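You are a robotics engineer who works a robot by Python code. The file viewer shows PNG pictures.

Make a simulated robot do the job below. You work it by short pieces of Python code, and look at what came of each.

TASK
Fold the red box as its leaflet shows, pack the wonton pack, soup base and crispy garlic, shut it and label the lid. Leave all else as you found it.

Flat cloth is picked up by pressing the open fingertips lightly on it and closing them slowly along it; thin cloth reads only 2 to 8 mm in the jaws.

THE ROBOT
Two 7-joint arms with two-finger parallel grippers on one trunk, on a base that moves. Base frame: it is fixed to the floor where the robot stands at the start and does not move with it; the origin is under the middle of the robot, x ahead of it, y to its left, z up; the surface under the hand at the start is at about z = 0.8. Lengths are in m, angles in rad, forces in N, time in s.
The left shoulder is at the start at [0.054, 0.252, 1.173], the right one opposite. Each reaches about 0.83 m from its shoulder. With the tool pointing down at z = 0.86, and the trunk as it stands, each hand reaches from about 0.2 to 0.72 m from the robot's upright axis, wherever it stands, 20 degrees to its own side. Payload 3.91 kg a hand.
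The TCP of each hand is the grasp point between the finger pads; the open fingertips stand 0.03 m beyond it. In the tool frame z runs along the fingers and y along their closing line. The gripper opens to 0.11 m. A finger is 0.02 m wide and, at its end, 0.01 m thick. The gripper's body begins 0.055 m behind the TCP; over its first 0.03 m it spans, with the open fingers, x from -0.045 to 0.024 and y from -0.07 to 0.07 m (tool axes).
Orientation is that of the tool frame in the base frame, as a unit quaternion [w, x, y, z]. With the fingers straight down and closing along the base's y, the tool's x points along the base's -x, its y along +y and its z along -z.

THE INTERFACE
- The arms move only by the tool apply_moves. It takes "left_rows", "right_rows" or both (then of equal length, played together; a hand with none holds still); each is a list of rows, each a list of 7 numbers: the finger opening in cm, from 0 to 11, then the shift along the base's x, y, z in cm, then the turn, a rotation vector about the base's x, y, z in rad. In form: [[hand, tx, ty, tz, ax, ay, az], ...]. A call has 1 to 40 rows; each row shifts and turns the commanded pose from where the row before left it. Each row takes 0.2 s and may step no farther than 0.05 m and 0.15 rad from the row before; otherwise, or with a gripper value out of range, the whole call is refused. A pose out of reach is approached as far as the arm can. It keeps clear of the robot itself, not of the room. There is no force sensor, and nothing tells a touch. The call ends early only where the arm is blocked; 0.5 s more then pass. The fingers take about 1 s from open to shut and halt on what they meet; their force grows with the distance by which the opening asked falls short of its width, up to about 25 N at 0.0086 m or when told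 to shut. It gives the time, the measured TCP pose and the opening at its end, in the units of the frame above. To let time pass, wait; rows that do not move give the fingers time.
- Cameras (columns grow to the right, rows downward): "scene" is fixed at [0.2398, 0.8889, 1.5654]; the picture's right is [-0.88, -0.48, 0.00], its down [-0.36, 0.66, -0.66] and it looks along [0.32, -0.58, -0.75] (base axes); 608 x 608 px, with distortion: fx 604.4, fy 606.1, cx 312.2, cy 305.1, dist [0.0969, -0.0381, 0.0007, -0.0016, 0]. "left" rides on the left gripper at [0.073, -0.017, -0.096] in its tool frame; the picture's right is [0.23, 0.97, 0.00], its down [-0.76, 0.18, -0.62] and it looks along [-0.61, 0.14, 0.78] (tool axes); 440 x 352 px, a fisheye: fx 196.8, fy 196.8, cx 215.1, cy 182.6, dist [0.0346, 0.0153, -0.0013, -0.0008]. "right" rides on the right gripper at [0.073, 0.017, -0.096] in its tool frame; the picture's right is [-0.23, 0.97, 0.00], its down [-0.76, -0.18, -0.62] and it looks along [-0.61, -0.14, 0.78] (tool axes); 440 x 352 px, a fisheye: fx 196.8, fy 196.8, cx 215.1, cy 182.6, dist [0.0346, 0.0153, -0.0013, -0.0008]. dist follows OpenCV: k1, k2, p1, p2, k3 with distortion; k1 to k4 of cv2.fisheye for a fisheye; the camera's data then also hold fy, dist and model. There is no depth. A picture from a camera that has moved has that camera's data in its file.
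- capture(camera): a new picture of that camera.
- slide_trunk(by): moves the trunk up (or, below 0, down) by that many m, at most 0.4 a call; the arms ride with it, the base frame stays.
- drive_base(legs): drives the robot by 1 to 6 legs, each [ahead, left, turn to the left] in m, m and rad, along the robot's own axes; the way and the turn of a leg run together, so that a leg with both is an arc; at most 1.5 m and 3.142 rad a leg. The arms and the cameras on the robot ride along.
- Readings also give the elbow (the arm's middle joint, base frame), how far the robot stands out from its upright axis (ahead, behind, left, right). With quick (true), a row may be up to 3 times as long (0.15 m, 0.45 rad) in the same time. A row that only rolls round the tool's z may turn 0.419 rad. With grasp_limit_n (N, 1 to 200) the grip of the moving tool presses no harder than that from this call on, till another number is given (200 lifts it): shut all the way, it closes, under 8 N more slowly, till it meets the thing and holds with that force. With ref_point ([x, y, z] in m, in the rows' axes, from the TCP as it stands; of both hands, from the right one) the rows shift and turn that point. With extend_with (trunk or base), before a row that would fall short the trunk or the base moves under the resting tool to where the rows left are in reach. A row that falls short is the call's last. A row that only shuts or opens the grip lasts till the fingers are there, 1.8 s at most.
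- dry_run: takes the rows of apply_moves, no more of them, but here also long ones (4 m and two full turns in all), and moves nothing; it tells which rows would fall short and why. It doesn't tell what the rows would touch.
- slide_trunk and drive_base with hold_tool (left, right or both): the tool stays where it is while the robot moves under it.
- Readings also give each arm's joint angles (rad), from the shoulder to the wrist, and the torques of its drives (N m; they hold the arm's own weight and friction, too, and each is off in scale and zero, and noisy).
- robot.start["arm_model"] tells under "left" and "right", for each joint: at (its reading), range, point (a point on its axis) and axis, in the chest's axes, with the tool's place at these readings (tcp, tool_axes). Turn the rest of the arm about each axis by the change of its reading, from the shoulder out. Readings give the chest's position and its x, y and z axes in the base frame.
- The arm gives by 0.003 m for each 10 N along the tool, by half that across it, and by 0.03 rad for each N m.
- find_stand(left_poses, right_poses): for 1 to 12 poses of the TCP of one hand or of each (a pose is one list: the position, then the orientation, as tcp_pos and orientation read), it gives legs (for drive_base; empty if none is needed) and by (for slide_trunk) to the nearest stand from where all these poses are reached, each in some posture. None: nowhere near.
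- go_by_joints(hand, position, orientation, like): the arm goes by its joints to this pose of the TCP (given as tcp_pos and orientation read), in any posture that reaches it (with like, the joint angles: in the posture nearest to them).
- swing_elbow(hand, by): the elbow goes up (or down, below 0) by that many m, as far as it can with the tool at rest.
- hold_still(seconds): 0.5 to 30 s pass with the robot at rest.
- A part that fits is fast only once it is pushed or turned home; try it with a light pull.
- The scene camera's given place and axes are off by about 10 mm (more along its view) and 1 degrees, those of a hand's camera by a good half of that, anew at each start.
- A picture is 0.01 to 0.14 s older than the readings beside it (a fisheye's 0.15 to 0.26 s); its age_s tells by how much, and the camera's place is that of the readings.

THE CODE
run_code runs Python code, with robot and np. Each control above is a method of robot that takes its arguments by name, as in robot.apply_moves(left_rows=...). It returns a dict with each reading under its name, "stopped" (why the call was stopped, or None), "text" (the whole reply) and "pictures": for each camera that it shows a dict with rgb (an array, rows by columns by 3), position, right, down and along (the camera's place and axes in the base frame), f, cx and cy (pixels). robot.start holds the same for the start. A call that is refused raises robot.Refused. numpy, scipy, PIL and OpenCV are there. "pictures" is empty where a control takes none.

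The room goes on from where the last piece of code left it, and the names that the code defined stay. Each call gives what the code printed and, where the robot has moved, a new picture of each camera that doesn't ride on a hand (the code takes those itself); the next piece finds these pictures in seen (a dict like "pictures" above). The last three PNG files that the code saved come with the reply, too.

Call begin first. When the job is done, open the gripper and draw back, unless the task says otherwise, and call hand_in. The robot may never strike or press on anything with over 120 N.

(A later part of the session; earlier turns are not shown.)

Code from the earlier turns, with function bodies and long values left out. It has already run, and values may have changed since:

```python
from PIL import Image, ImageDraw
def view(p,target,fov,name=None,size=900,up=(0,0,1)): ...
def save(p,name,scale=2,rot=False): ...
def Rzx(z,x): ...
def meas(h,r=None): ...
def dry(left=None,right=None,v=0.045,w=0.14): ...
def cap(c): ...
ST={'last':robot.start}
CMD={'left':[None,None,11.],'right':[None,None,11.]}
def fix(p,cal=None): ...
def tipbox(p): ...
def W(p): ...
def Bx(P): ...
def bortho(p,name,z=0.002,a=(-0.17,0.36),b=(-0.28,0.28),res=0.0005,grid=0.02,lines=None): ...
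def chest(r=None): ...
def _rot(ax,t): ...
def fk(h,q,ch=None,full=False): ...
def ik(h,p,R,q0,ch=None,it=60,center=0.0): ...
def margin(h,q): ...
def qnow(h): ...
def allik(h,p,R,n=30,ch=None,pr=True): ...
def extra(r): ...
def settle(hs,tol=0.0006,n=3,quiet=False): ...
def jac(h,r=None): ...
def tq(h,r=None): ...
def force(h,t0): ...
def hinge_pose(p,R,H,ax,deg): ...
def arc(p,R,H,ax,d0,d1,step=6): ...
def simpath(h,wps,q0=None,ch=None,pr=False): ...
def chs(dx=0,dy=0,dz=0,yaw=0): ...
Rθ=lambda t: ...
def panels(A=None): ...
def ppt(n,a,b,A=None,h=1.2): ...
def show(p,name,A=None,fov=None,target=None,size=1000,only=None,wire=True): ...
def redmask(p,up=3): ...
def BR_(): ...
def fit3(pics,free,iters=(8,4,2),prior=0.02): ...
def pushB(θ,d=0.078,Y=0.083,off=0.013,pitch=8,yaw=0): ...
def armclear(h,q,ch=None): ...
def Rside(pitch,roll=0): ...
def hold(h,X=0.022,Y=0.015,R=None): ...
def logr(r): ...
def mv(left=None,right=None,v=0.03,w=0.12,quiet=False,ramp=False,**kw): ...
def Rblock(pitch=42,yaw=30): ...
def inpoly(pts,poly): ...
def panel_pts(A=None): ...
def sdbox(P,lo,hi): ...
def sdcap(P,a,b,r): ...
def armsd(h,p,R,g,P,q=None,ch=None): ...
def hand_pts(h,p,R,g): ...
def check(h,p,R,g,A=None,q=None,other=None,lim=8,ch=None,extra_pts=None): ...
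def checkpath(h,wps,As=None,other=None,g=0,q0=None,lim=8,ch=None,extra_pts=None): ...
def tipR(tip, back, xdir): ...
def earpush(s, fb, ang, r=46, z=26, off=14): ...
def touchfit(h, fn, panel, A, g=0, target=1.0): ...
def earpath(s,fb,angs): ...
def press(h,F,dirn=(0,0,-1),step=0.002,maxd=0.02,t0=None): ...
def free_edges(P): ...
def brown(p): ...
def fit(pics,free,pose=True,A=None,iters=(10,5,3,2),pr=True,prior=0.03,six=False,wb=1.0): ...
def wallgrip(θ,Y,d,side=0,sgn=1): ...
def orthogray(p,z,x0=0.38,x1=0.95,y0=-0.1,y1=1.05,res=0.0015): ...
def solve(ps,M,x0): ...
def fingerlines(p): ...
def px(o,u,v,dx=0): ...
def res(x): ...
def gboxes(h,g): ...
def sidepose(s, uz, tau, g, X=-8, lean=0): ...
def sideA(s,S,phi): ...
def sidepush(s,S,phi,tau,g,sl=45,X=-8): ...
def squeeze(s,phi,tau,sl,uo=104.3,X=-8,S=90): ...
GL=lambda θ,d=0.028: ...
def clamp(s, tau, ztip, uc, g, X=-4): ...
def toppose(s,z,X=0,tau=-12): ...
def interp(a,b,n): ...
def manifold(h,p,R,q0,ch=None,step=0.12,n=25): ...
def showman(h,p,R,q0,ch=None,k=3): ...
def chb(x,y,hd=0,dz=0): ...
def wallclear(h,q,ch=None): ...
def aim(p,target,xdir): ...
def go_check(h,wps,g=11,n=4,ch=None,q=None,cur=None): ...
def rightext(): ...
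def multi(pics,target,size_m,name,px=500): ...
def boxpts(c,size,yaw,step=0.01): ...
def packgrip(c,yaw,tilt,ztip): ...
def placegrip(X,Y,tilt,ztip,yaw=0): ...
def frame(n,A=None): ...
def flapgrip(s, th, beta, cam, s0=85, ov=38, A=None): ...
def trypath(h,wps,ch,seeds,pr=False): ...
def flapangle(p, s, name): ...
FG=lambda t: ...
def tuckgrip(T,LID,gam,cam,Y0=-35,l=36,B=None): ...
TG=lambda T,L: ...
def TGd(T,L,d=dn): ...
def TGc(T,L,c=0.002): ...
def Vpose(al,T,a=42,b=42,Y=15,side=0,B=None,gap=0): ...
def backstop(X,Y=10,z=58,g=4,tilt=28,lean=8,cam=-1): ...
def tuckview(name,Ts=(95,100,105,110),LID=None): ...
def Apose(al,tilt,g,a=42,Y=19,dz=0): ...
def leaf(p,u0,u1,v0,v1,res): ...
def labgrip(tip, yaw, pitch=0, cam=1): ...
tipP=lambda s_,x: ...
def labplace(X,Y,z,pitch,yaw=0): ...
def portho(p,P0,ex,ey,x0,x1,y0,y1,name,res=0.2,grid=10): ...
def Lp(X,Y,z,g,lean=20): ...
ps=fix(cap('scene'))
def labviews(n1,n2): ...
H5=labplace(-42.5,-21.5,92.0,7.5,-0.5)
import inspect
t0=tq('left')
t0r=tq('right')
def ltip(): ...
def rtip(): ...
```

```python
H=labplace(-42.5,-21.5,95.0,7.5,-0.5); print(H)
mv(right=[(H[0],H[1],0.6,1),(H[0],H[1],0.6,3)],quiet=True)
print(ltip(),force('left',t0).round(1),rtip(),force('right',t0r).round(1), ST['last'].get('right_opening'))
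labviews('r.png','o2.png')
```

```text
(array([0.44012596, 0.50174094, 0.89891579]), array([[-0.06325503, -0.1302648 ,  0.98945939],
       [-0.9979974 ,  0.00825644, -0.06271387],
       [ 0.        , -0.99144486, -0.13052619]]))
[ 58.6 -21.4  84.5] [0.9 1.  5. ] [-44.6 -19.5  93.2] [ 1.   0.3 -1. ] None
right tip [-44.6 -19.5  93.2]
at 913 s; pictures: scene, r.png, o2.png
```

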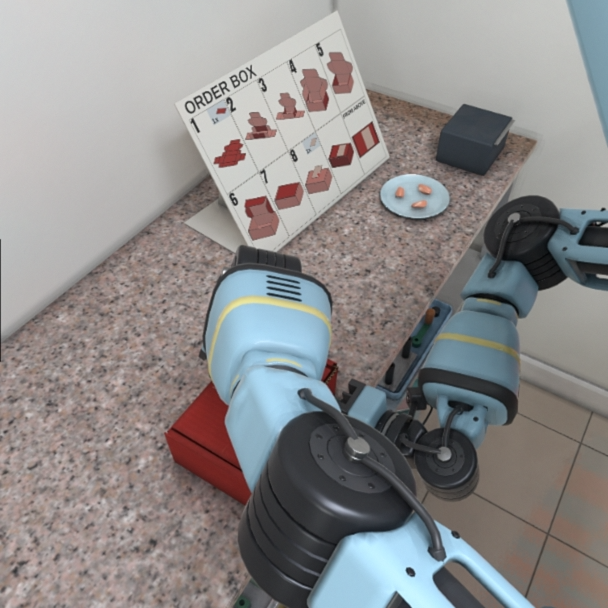

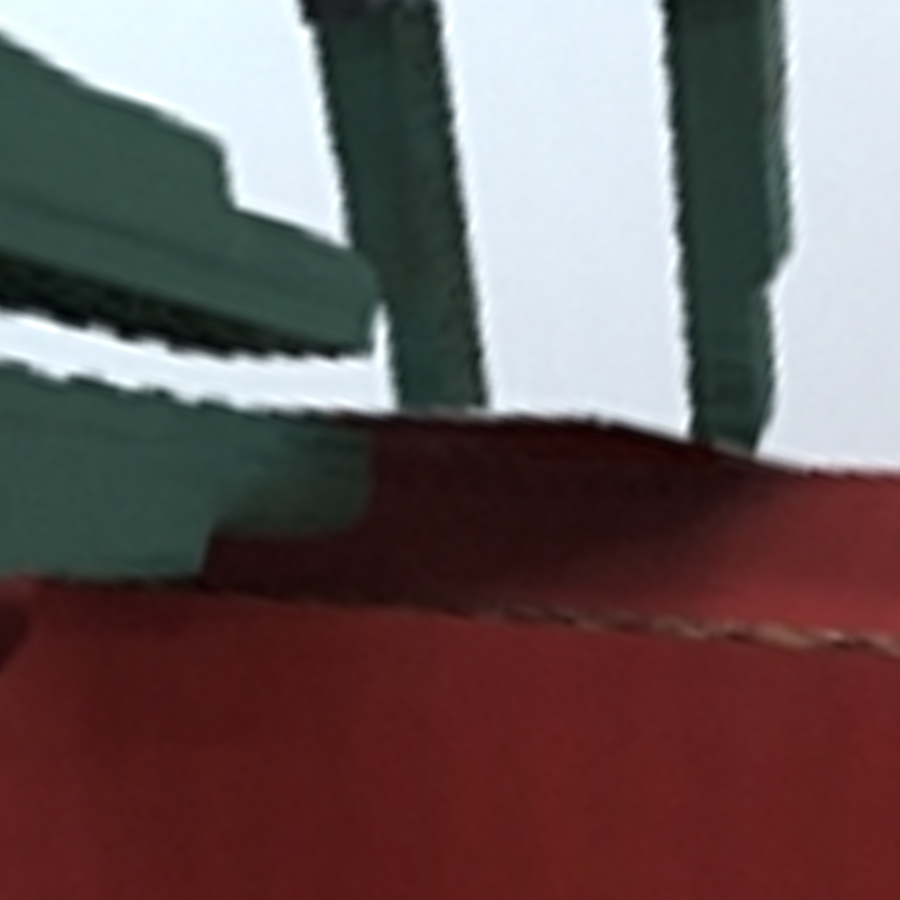

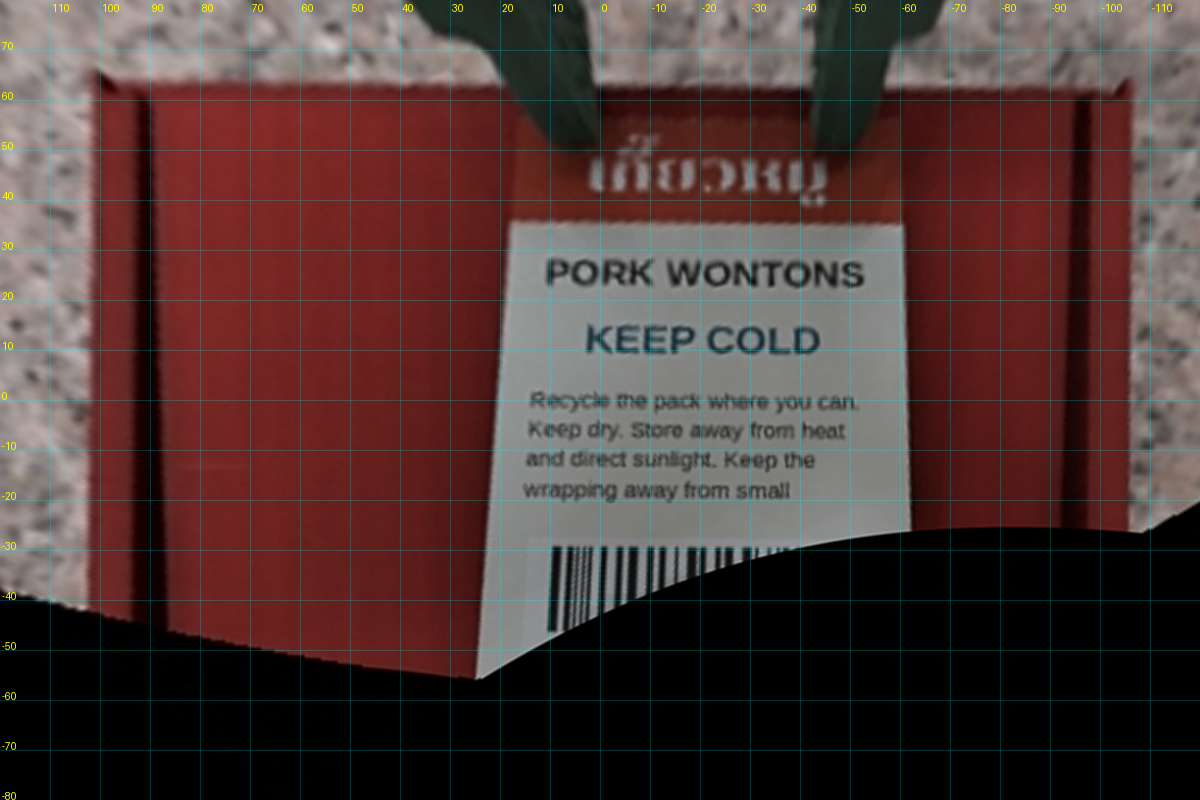

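```python
Ha=labplace(-52,-21.5,95.0,7.5,-0.5); Hb=labplace(-62,-21.5,94.5,7.5,-0.5); Hc=labplace(-85,-21.5,96,7.5,-0.5)
print(dry(right=[(Ha[0],Ha[1],0.6),(Hb[0],Hb[1],0.6),(Hc[0],Hc[1],0.6)]))
mv(right=(Ha[0],Ha[1],0.6),v=0.002,quiet=True)
print(ltip(),force('left',t0).round(1),rtip(),force('right',t0r).round(1))
labviews('r0.png','o1.png')
mv(right=[(Hb[0],Hb[1],0.6)],v=0.002,quiet=True)
mv(right=[(Hc[0],Hc[1],0.6)],v=0.006,quiet=True)
print(ltip(),force('left',t0).round(1),rtip(),force('right',t0r).round(1))
labviews('r.png','o2.png')
```

```text
every row is in reach
{'stopped': None, 'text': 'every row is in reach', 'every row is in reach': '', 'pictures': {}}
[ 58.4 -21.5  84.5] [0.5 1.4 5. ] [-52.6 -19.7  95.9] [ 1.8  0.1 -0.3]
right tip [-52.6 -19.7  95.9]
[ 57.9 -20.6  83.7] [-0.5  1.5  3.9] [-85.8 -23.1  94.8] [ 3.7  1.7 -0.5]
right tip [-85.8 -23.1  94.8]
at 917 s; pictures: scene, o1.png, r.png, o2.png
```

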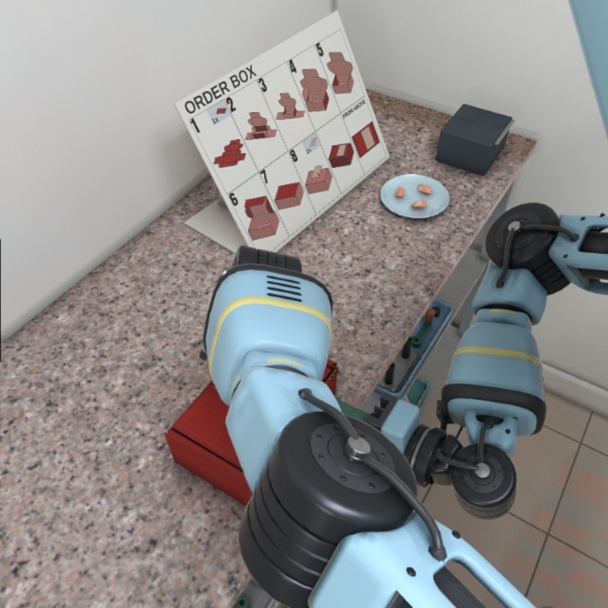

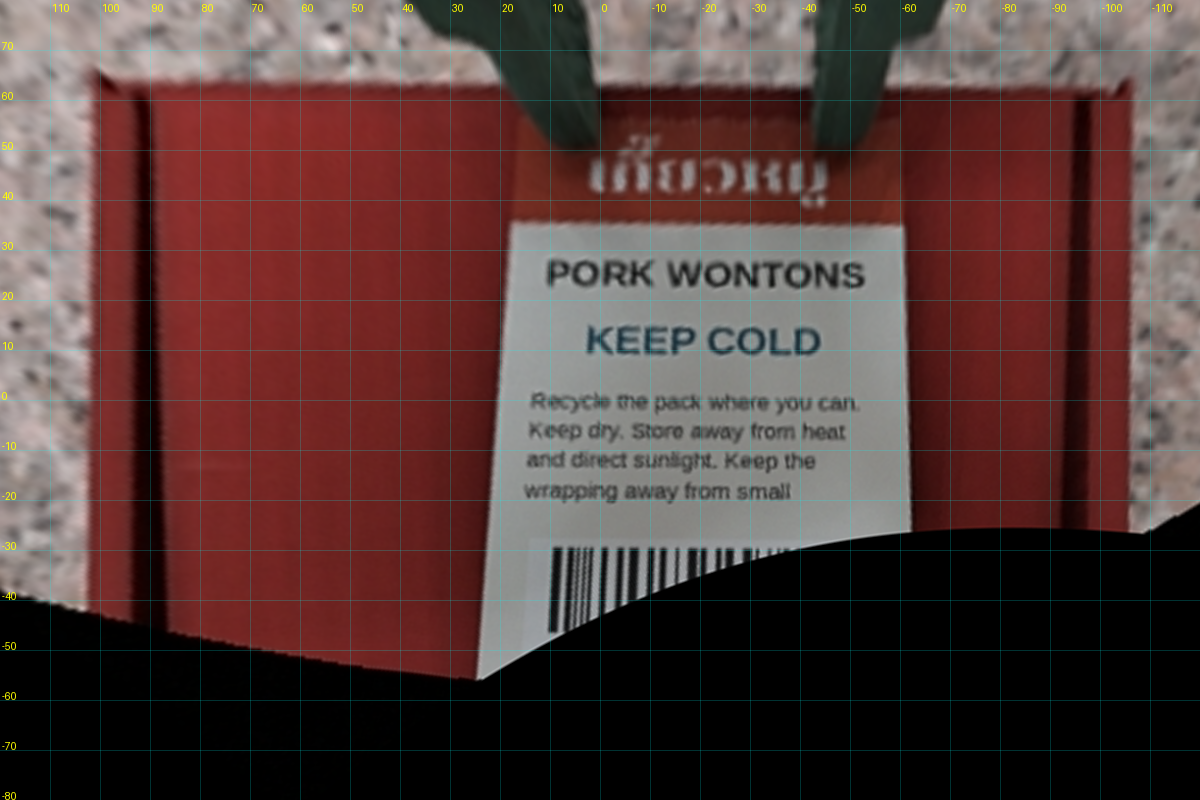

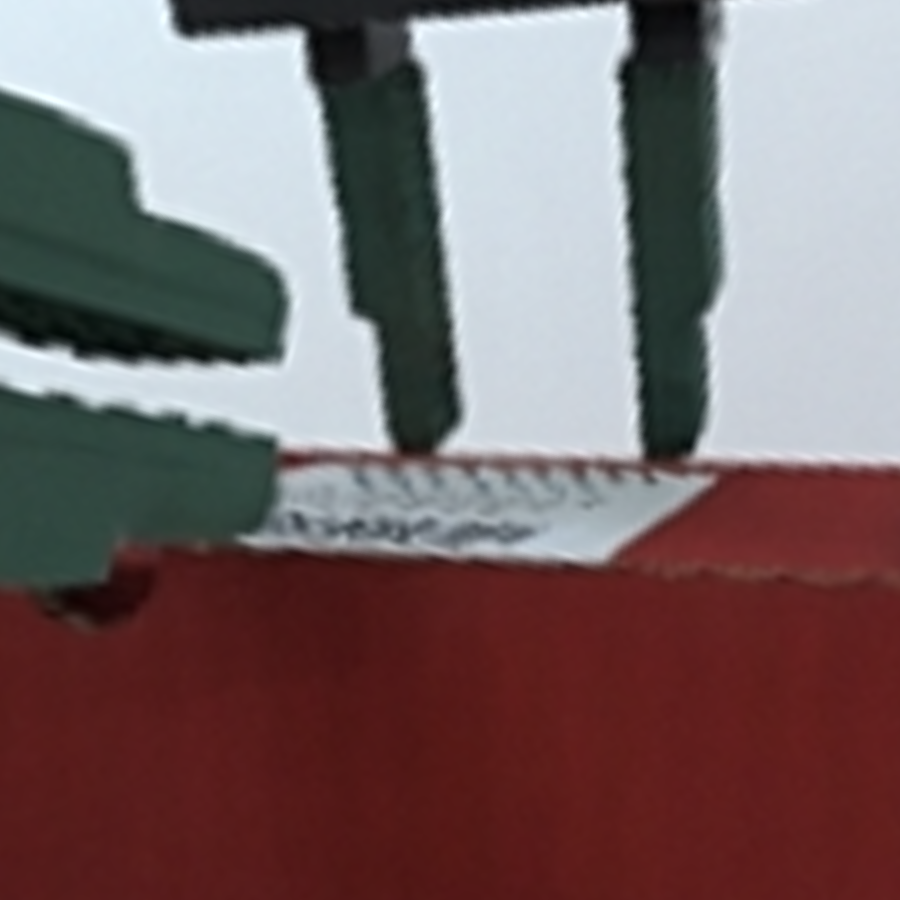

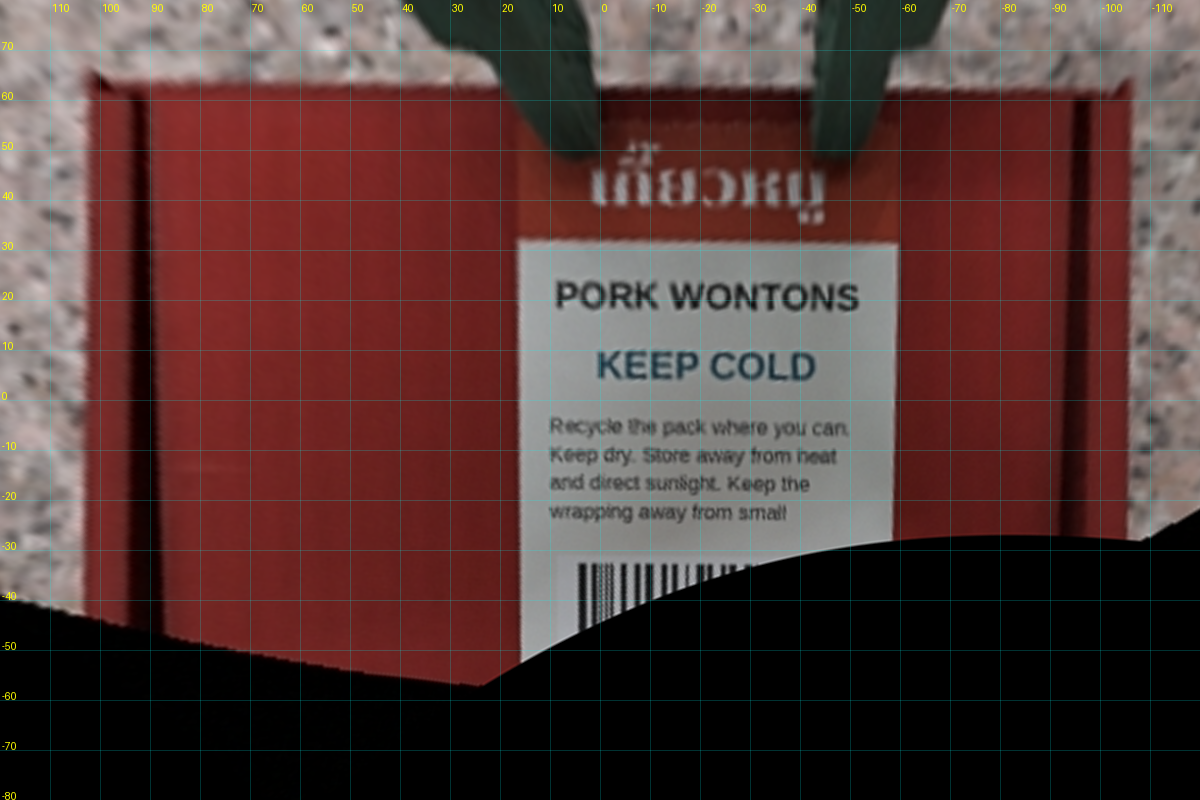

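```python
for z in (81.5,80,78.5):
    mv(left=Lp(59,-21,z,4,20),v=0.002,quiet=True)
    print(z,ltip(),force('left',t0).round(1))
r=robot.hold_still(seconds=1.5); ST['last']=r
mv(left=Lp(59,-21,86,4,20),v=0.003,quiet=True)
mv(left=Lp(55,-21,102,4,20),v=0.008,quiet=True)
Hd=labplace(-110,-70,105,7.5,-0.5)
print(dry(right=[(Hd[0],Hd[1],0.6)])['text'])
labviews('r.png','o2.png')
```

```text
81.5 [ 57.9 -20.6  83.5] [-0.1  2.2  8.3]
80 [ 58.  -20.6  83.5] [-0.9  3.  10.6]
78.5 [ 57.6 -20.5  83.3] [ 1.7  1.3 14. ]
every row is in reach
every row is in reach
right tip [-85.4 -23.3  94.8]
at 922 s; pictures: scene, r.png, o2.png
```

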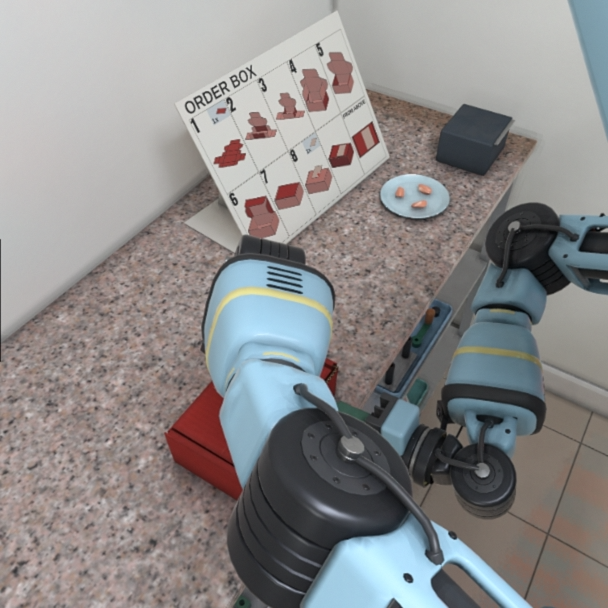

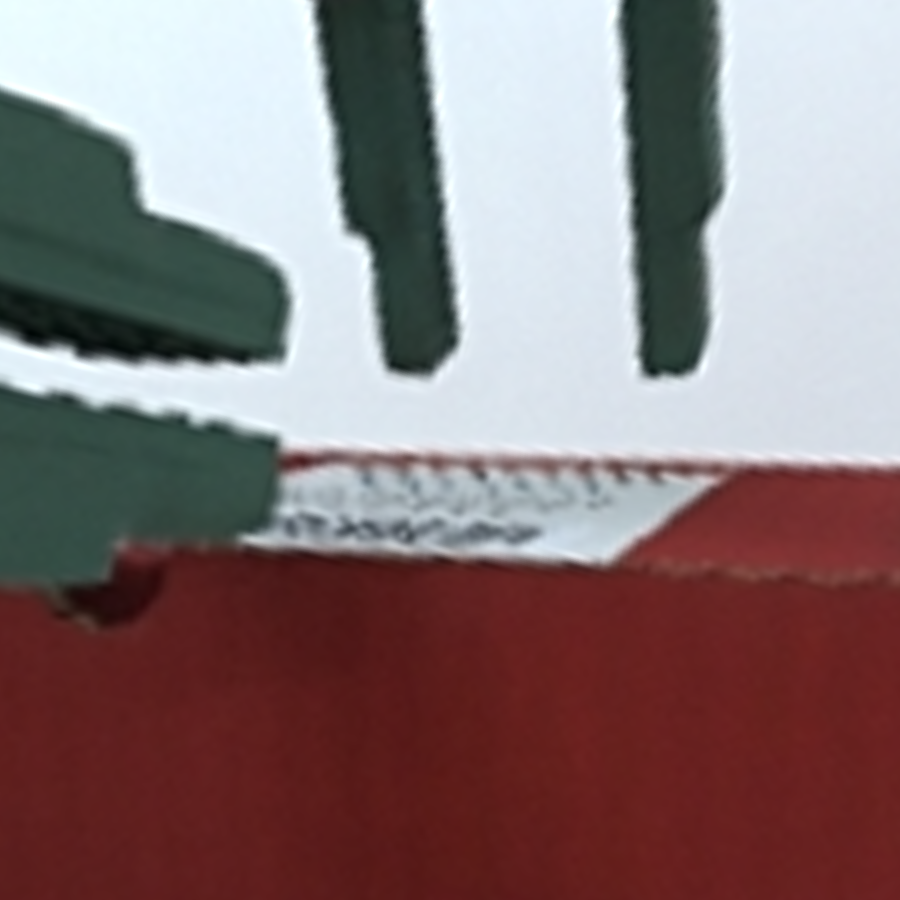

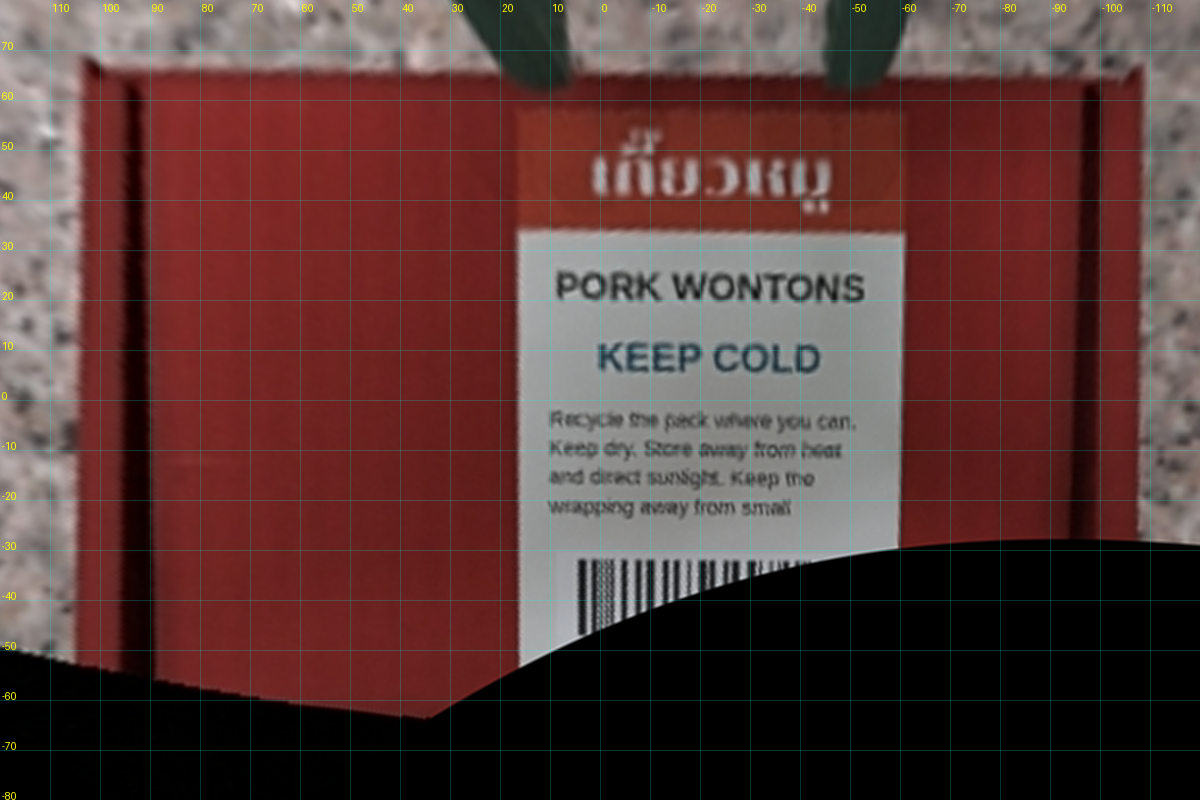

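```python
Hd=labplace(-100,-60,105,7.5,-0.5); He=labplace(-100,-200,130,7.5,-0.5)
d=dry(right=[(Hd[0],Hd[1],0.6),(He[0],He[1],0.6)])
if d['text'].startswith('every'):
    mv(right=[(Hd[0],Hd[1],0.6),(He[0],He[1],0.6)],v=0.02)
for X in (30,10,-10,-35):
    for lean in (20,10,0):
        print(X,lean,end=' '); dry(left=[Lp(X,-21,100,4,lean),Lp(X,-21,74,4,lean)])
```

```text
every row is in reach
R p [0.3729 0.327  0.937 ] err mm [-0.1  0.4  3.1] deg [-0.1  0.  -0.2] gap 0.0059 q [ 1.64  0.97 -2.09  2.37 -0.61 -1.58  0.38] elb [0.16 0.06 1.09]
30 20 every row is in reach
30 10 every row is in reach
30 0 left hand would fall short: row 1, 2 (row 1: the arm would meet the robot's body; short by 0.005 m and 0.122 rad; the last pose is in reach with the trunk moved by -0.1 m; with extend_with the robot looks for a place from which the rows are in reach)
10 20 every row is in reach
10 10 every row is in reach
10 0 every row is in reach
-10 20 every row is in reach
-10 10 every row is in reach
-10 0 every row is in reach
-35 20 every row is in reach
-35 10 every row is in reach
-35 0 every row is in reach
at 924 s; pictures: scene
```

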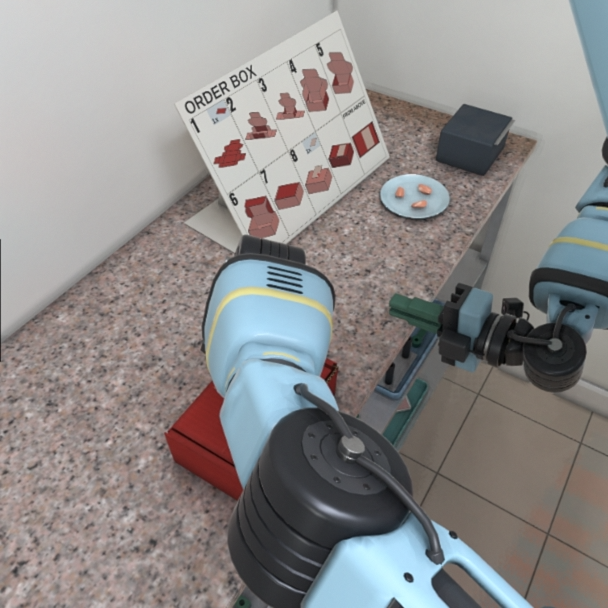

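```python
def presslab(X,Y,g,lean,zc,F=12,zmin=None,hold=1.0):
    mv(left=Lp(X,Y,96,g,lean),v=0.012,quiet=True)
    mv(left=Lp(X,Y,zc+5,g,lean),v=0.005,quiet=True); settle('left',quiet=True)
    mv(left=Lp(X,Y,zc+3,g,lean),v=0.002,quiet=True)
    t0=tq('left'); z=zc+1
    while True:
        mv(left=Lp(X,Y,z,g,lean),v=0.002,quiet=True); f=force('left',t0)
        print('  ',z,ltip(),f.round(1))
        if f[2]>F or z<=zc-8: break
        z-=1.5
    ST['last']=robot.hold_still(seconds=hold)
    mv(left=Lp(X,Y,zc+3,g,lean),v=0.003,quiet=True)
    mv(left=Lp(X,Y,96,g,lean),v=0.008,quiet=True)
mv(left=Lp(10,-21.5,100,0.5,10),v=0.012,quiet=True)
presslab(0,-21.5,0.5,0,78.5,hold=1.5)
labviews('r.png','o2.png')
```

```text
79.5 [ -1.1 -21.8  79.8] [ 0.3 -0.1 -0.6]
   78.0 [ -0.8 -21.8  79.6] [-1.7  2.7  4.6]
   76.5 [ -0.8 -21.8  79.5] [-2.3  1.7  8. ]
   75.0 [ -0.8 -21.9  79.5] [-2.5  1.5  9.9]
   73.5 [ -0.8 -21.9  79.4] [-3.7  2.8 12.3]
right tip [ -99.8 -199.1  131.5]
at 935 s; pictures: scene, r.png, o2.png
```

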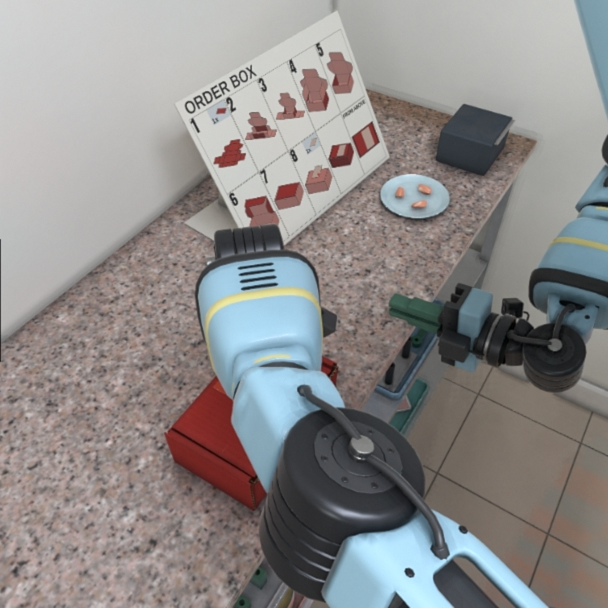

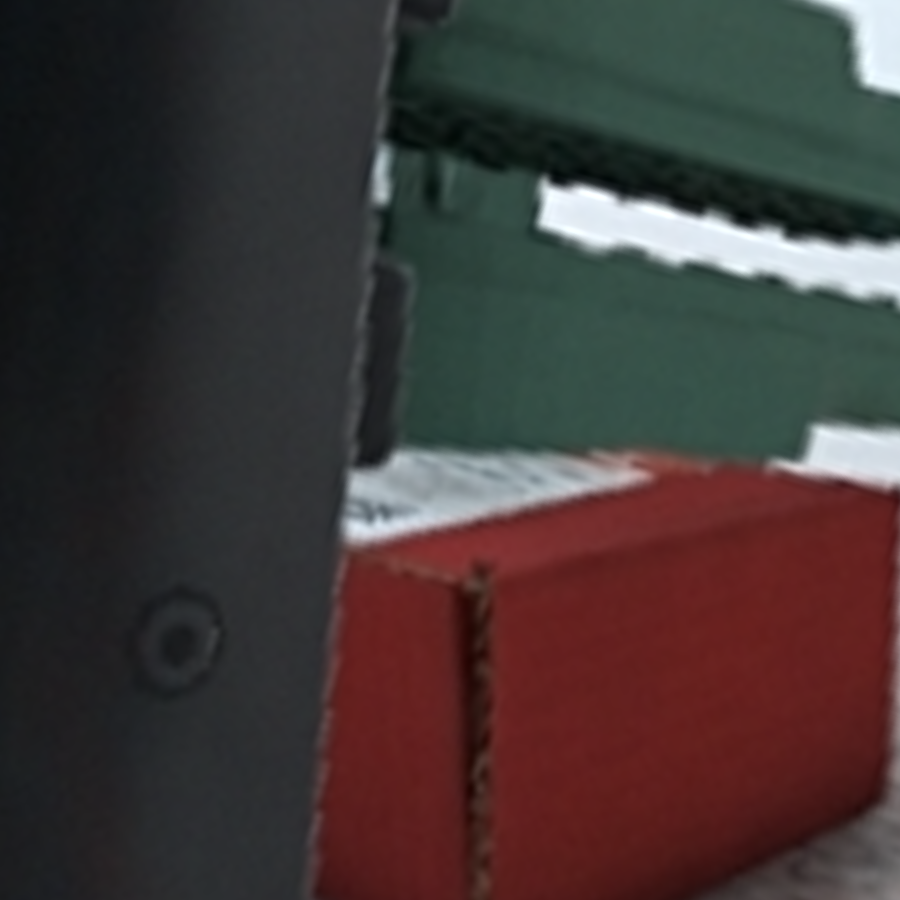

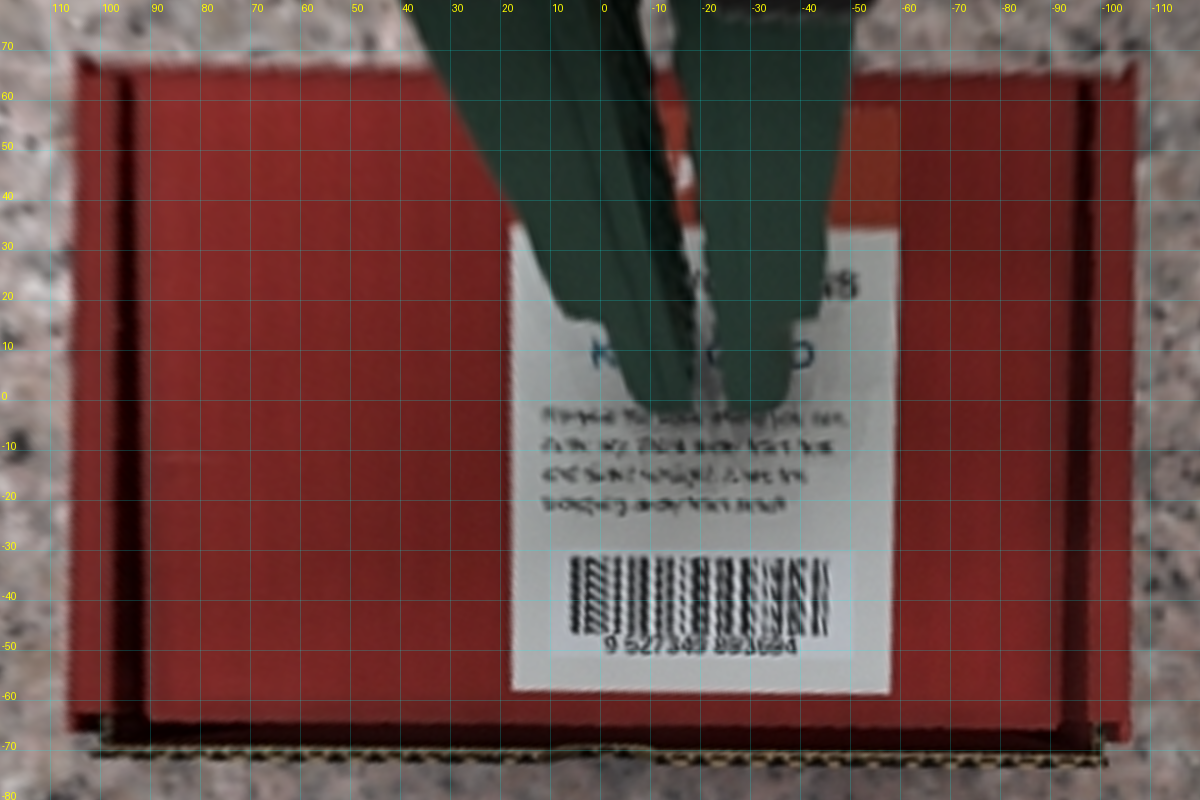

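```python
mv(left=Lp(-44,-20.5,98,4.8,0),v=0.012,quiet=True)
presslab(-44,-20.5,4.8,0,77.5,F=13)
presslab(-20,-20.5,4.8,0,78.5,F=13)
presslab(5,-20.5,4.8,0,79.5,F=13)
presslab(36,-20.5,4.8,10,81.5,F=13)
labviews('r.png','o2.png')
```

```text
78.5 [-44.2 -19.9  78.2] [ 0.2 -0.2 -0.1]
   77.0 [-43.6 -18.8  76.2] [-0.2  0.5 -0.5]
   75.5 [-44.4 -21.   77.7] [ 0.5 -0.7  2.4]
   74.0 [-44.4 -20.9  77.6] [-0.5  0.4  5.2]
   72.5 [-44.4 -20.9  77.4] [-2.  -0.   8.7]
   71.0 [-44.4 -20.9  77.4] [ 0.6 -1.   7.1]
   69.5 [-44.3 -20.9  77.3] [-1.8  1.7 13.4]
   79.5 [-18.8 -20.2  79.1] [-0.7  1.9  0.4]
   78.0 [-18.9 -20.4  77.9] [-0.1  0.9  2.7]
   76.5 [-18.9 -20.4  77.9] [-2.   2.4  6.3]
   75.0 [-18.9 -20.4  77.8] [-0.7  1.1  4.5]
   73.5 [-18.8 -20.3  77.7] [-1.7  2.4  9.5]
   72.0 [-18.8 -20.4  77.6] [-2.9  3.6 14.5]
   80.5 [  2.9 -21.1  79.2] [-0.6  0.4  0.5]
   79.0 [  2.8 -21.1  79.2] [-0.   0.1 -0.3]
   77.5 [  4.5 -22.6  78.2] [-1.8  1.4  3.4]
   76.0 [  4.5 -22.6  78.1] [-1.5  1.1  6.1]
   74.5 [  4.6 -22.6  78. ] [-2.3  1.7 10.3]
   73.0 [  4.7 -22.6  78. ] [-3.7  3.2 12.7]
   71.5 [  4.9 -22.7  77.9] [-4.2  3.8 14.9]
   82.5 [ 36.  -20.7  82. ] [-1.5  2.1  2. ]
   81.0 [ 35.7 -20.2  80.1] [-1.4  1.2  3.3]
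   79.5 [ 35.7 -20.   79.9] [-2.3  2.1  8.2]
   78.0 [ 35.7 -20.   79.8] [-2.6  2.5 10.7]
   76.5 [ 35.8 -20.1  79.7] [-2.4  1.6 13.4]
right tip [-101.2 -198.8  132.4]
at 977 s; pictures: scene, r.png, o2.png
```

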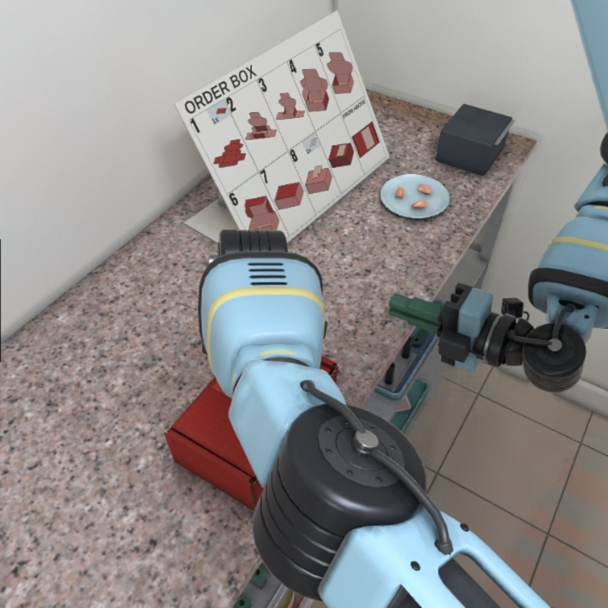

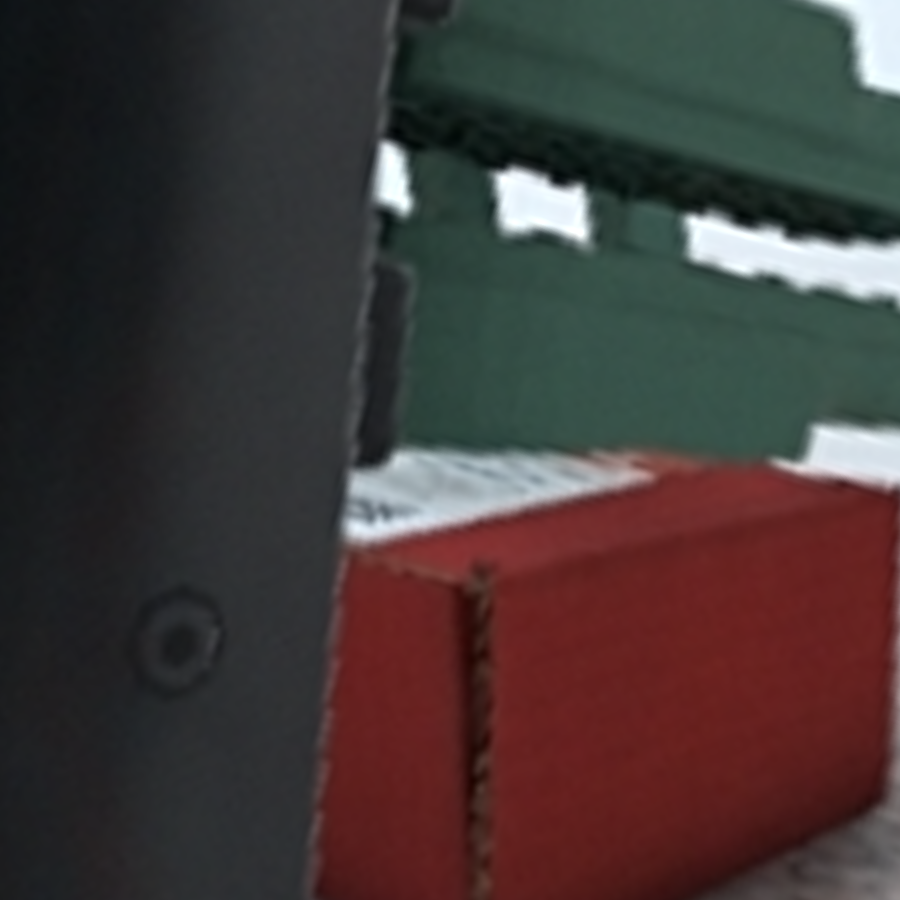

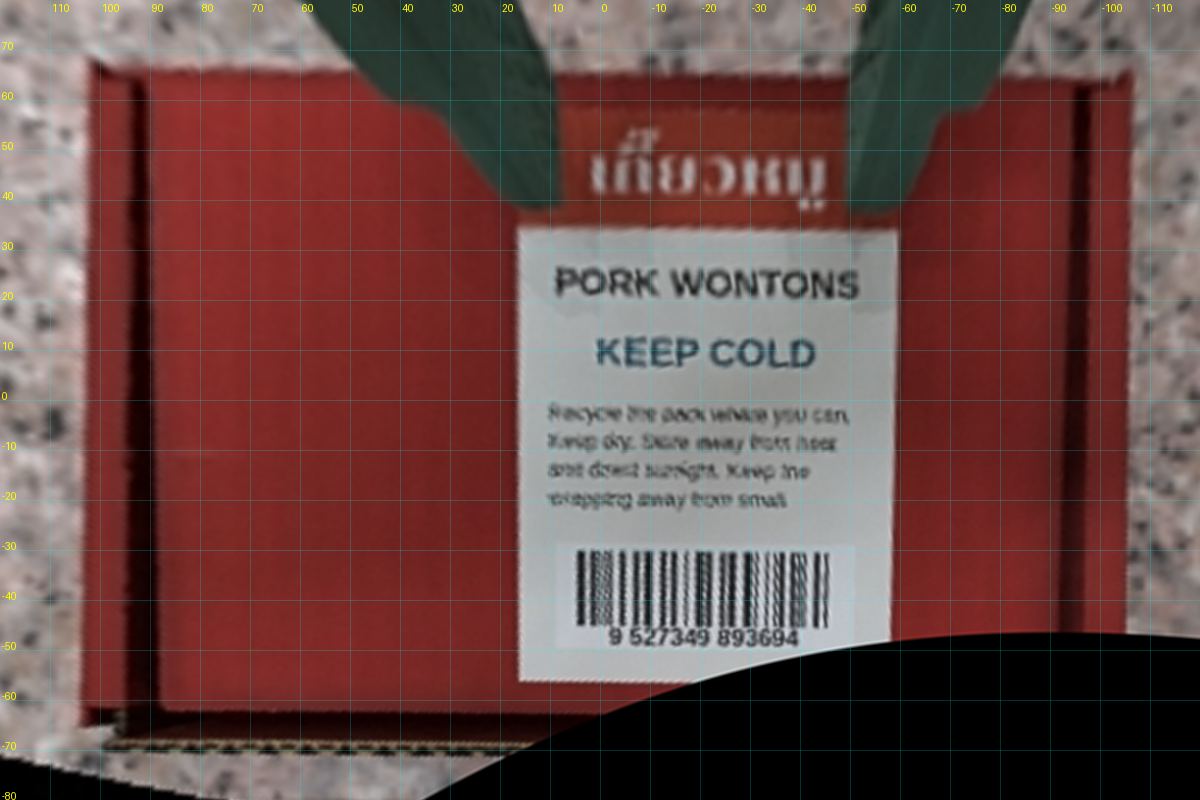

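```python
def ov(n):
    pl=fix(cap('left')); portho(pl,W([0,0,0.078]),BR_()[:,0],BR_()[:,1],-80,80,-120,120,n,0.2); return pl
mv(left=Lp(15,-19,96,4.8,10),v=0.012,quiet=True)
mv(left=Lp(15,-19,84,4.8,10),v=0.004,quiet=True); settle('left',quiet=True)
mv(left=Lp(15,-19,82,4.8,10),v=0.002,quiet=True); t0=tq('left')
for z in (80,78.5,77.5):
    mv(left=Lp(15,-19,z,4.8,10),v=0.002,quiet=True); print(z,ltip(),force('left',t0).round(1))
pa=ov('a.png')
for Y in (-21,-23,-25):
    mv(left=Lp(15,Y,77.5,4.8,10),v=0.001,quiet=True); print(Y,ltip(),force('left',t0).round(1))
pb=ov('b.png')
```

```text
80 [ 13.2 -19.4  79.9] [-0.9  1.2  2.4]
78.5 [ 13.2 -19.4  79.7] [-2.   1.6  5.9]
77.5 [ 13.3 -19.5  79.5] [-3.   3.4  9.2]
-21 [ 13.3 -19.5  79.5] [0.3 2.2 7.4]
-23 [ 13.7 -20.   81.1] [-3.   5.6  8.9]
-25 [ 15.2 -22.4  81.2] [-2.4  4.8  7.2]
at 984 s; pictures: scene, a.png, b.png
```

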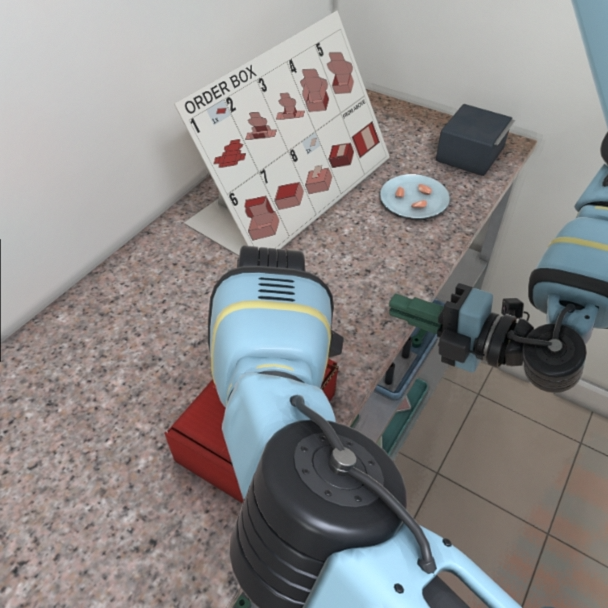

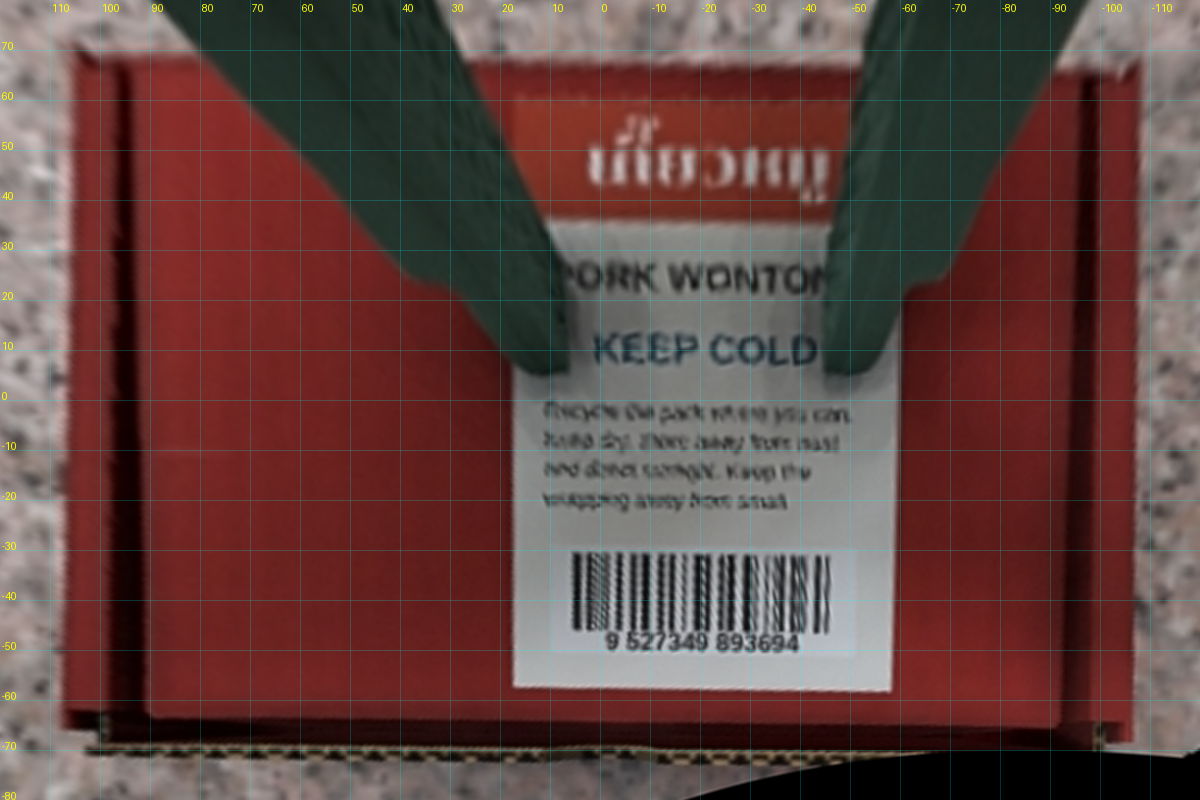

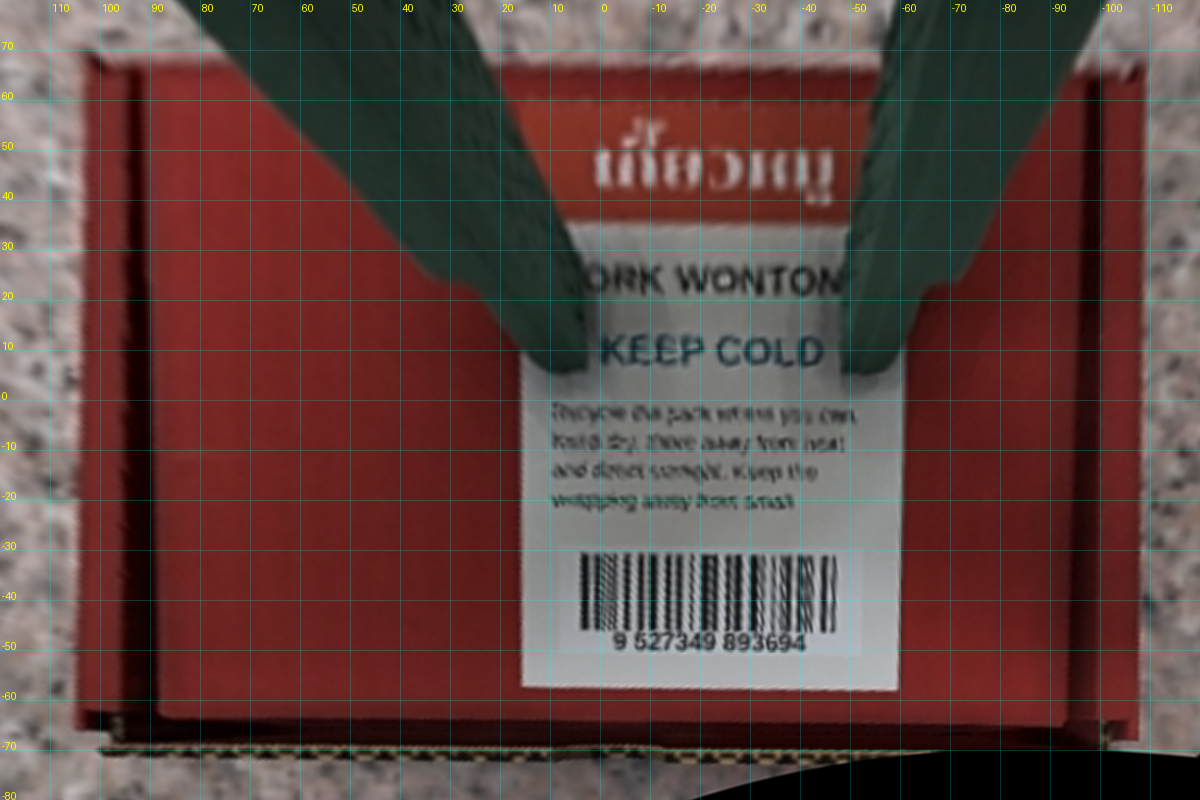

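```python
mv(left=Lp(15,-23,85,4.8,10),v=0.002,quiet=True)
mv(left=Lp(10,-21,98,4.8,10),v=0.008,quiet=True)
mv(left=Lp(-38,-20.5,98,0.5,0),v=0.012,quiet=True)
presslab(-38,-20.5,0.5,0,77.5,F=13)
presslab(34,-20.5,0.5,10,81,F=13)
presslab(0,-20.5,0.5,0,78.5,F=15,hold=2)
print(dry(left=[Lp(0,10,130,6,10),Lp(0,40,170,9,15)])['text'])
ov('a.png')
```

```text
78.5 [-38.3 -21.1  79.2] [ 0.4 -0.5 -0.4]
   77.0 [-38.2 -20.7  77. ] [-0.2  0.1 -0.2]
   75.5 [-38.2 -20.8  76.8] [-1.6 -0.2  3.2]
   74.0 [-38.3 -20.8  76.8] [-1.2  0.6  6.9]
   72.5 [-38.2 -20.8  76.7] [-3.3  1.1  9.2]
   71.0 [-38.2 -20.7  76.6] [-0.2 -2.6  8.2]
   69.5 [-38.2 -20.8  76.5] [-3.8  1.5 15.1]
   82 [ 34.6 -20.1  82.9] [ 0.6  0.1 -0.1]
   80.5 [ 33.5 -19.6  82.8] [ 0.4 -0.  -0.1]
   79.0 [ 31.7 -19.   81.4] [-0.4  0.9  1.6]
   77.5 [ 32.2 -19.3  81.3] [-2.5  1.3  4.5]
   76.0 [ 32.2 -19.2  81.2] [-3.4  3.9  8.1]
   74.5 [ 32.3 -19.2  81.1] [-2.4  1.9 11.9]
   73.0 [ 32.3 -19.2  81. ] [-2.5  2.3 15.8]
   79.5 [ -0.2 -21.3  78.4] [ 0.7 -1.6 -1. ]
   78.0 [  1.9 -20.5  78.8] [-0.8 -0.   2.2]
   76.5 [  2.1 -21.   78.8] [-1.2  1.4  3.6]
   75.0 [  2.2 -20.9  78.7] [-2.6 -0.1  6.3]
   73.5 [  2.1 -20.9  78.5] [-1.6  0.6 10.4]
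   72.0 [  2.1 -21.   78.5] [ 0.2  0.5 11.2]
   70.5 [  2.2 -20.9  78.4] [-1.4 -0.3 16.2]
every row is in reach
every row is in reach
at 1019 s; pictures: scene, a.png
```

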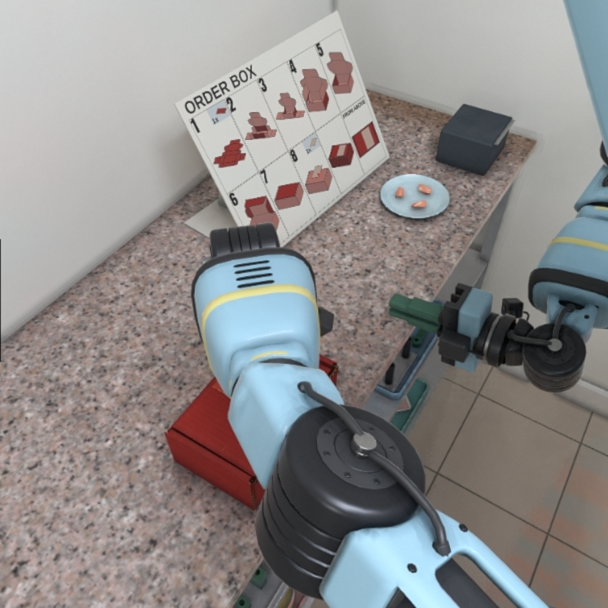

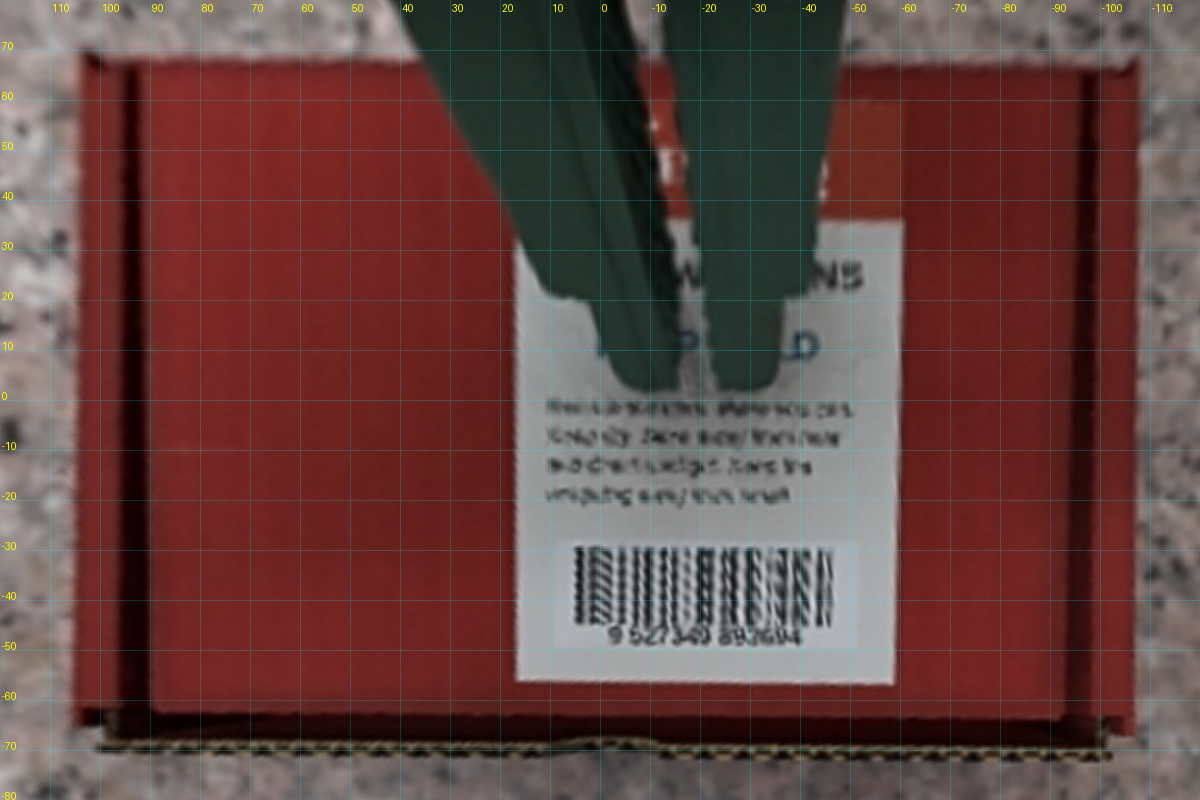

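```python
mv(left=[Lp(0,10,130,6,10),Lp(10,30,170,11,15)],v=0.02)
pl=ov('a.png')
show_=inspect.getsource(show); print(show_); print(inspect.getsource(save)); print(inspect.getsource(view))
from PIL import Image
Image.fromarray(pl['rgb']).resize((1100,880),Image.BICUBIC).save('b.png')
ps=cap('scene'); Image.fromarray(ps['rgb'][80:240,280:420]).resize((980,1120),Image.BICUBIC).save('c.png')
```

```text
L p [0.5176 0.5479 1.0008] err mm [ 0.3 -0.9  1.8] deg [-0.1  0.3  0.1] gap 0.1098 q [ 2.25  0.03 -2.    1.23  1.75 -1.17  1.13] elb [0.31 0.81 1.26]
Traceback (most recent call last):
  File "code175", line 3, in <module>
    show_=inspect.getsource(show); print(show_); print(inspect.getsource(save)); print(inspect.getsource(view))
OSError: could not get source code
at 1020 s; pictures: scene, a.png
```

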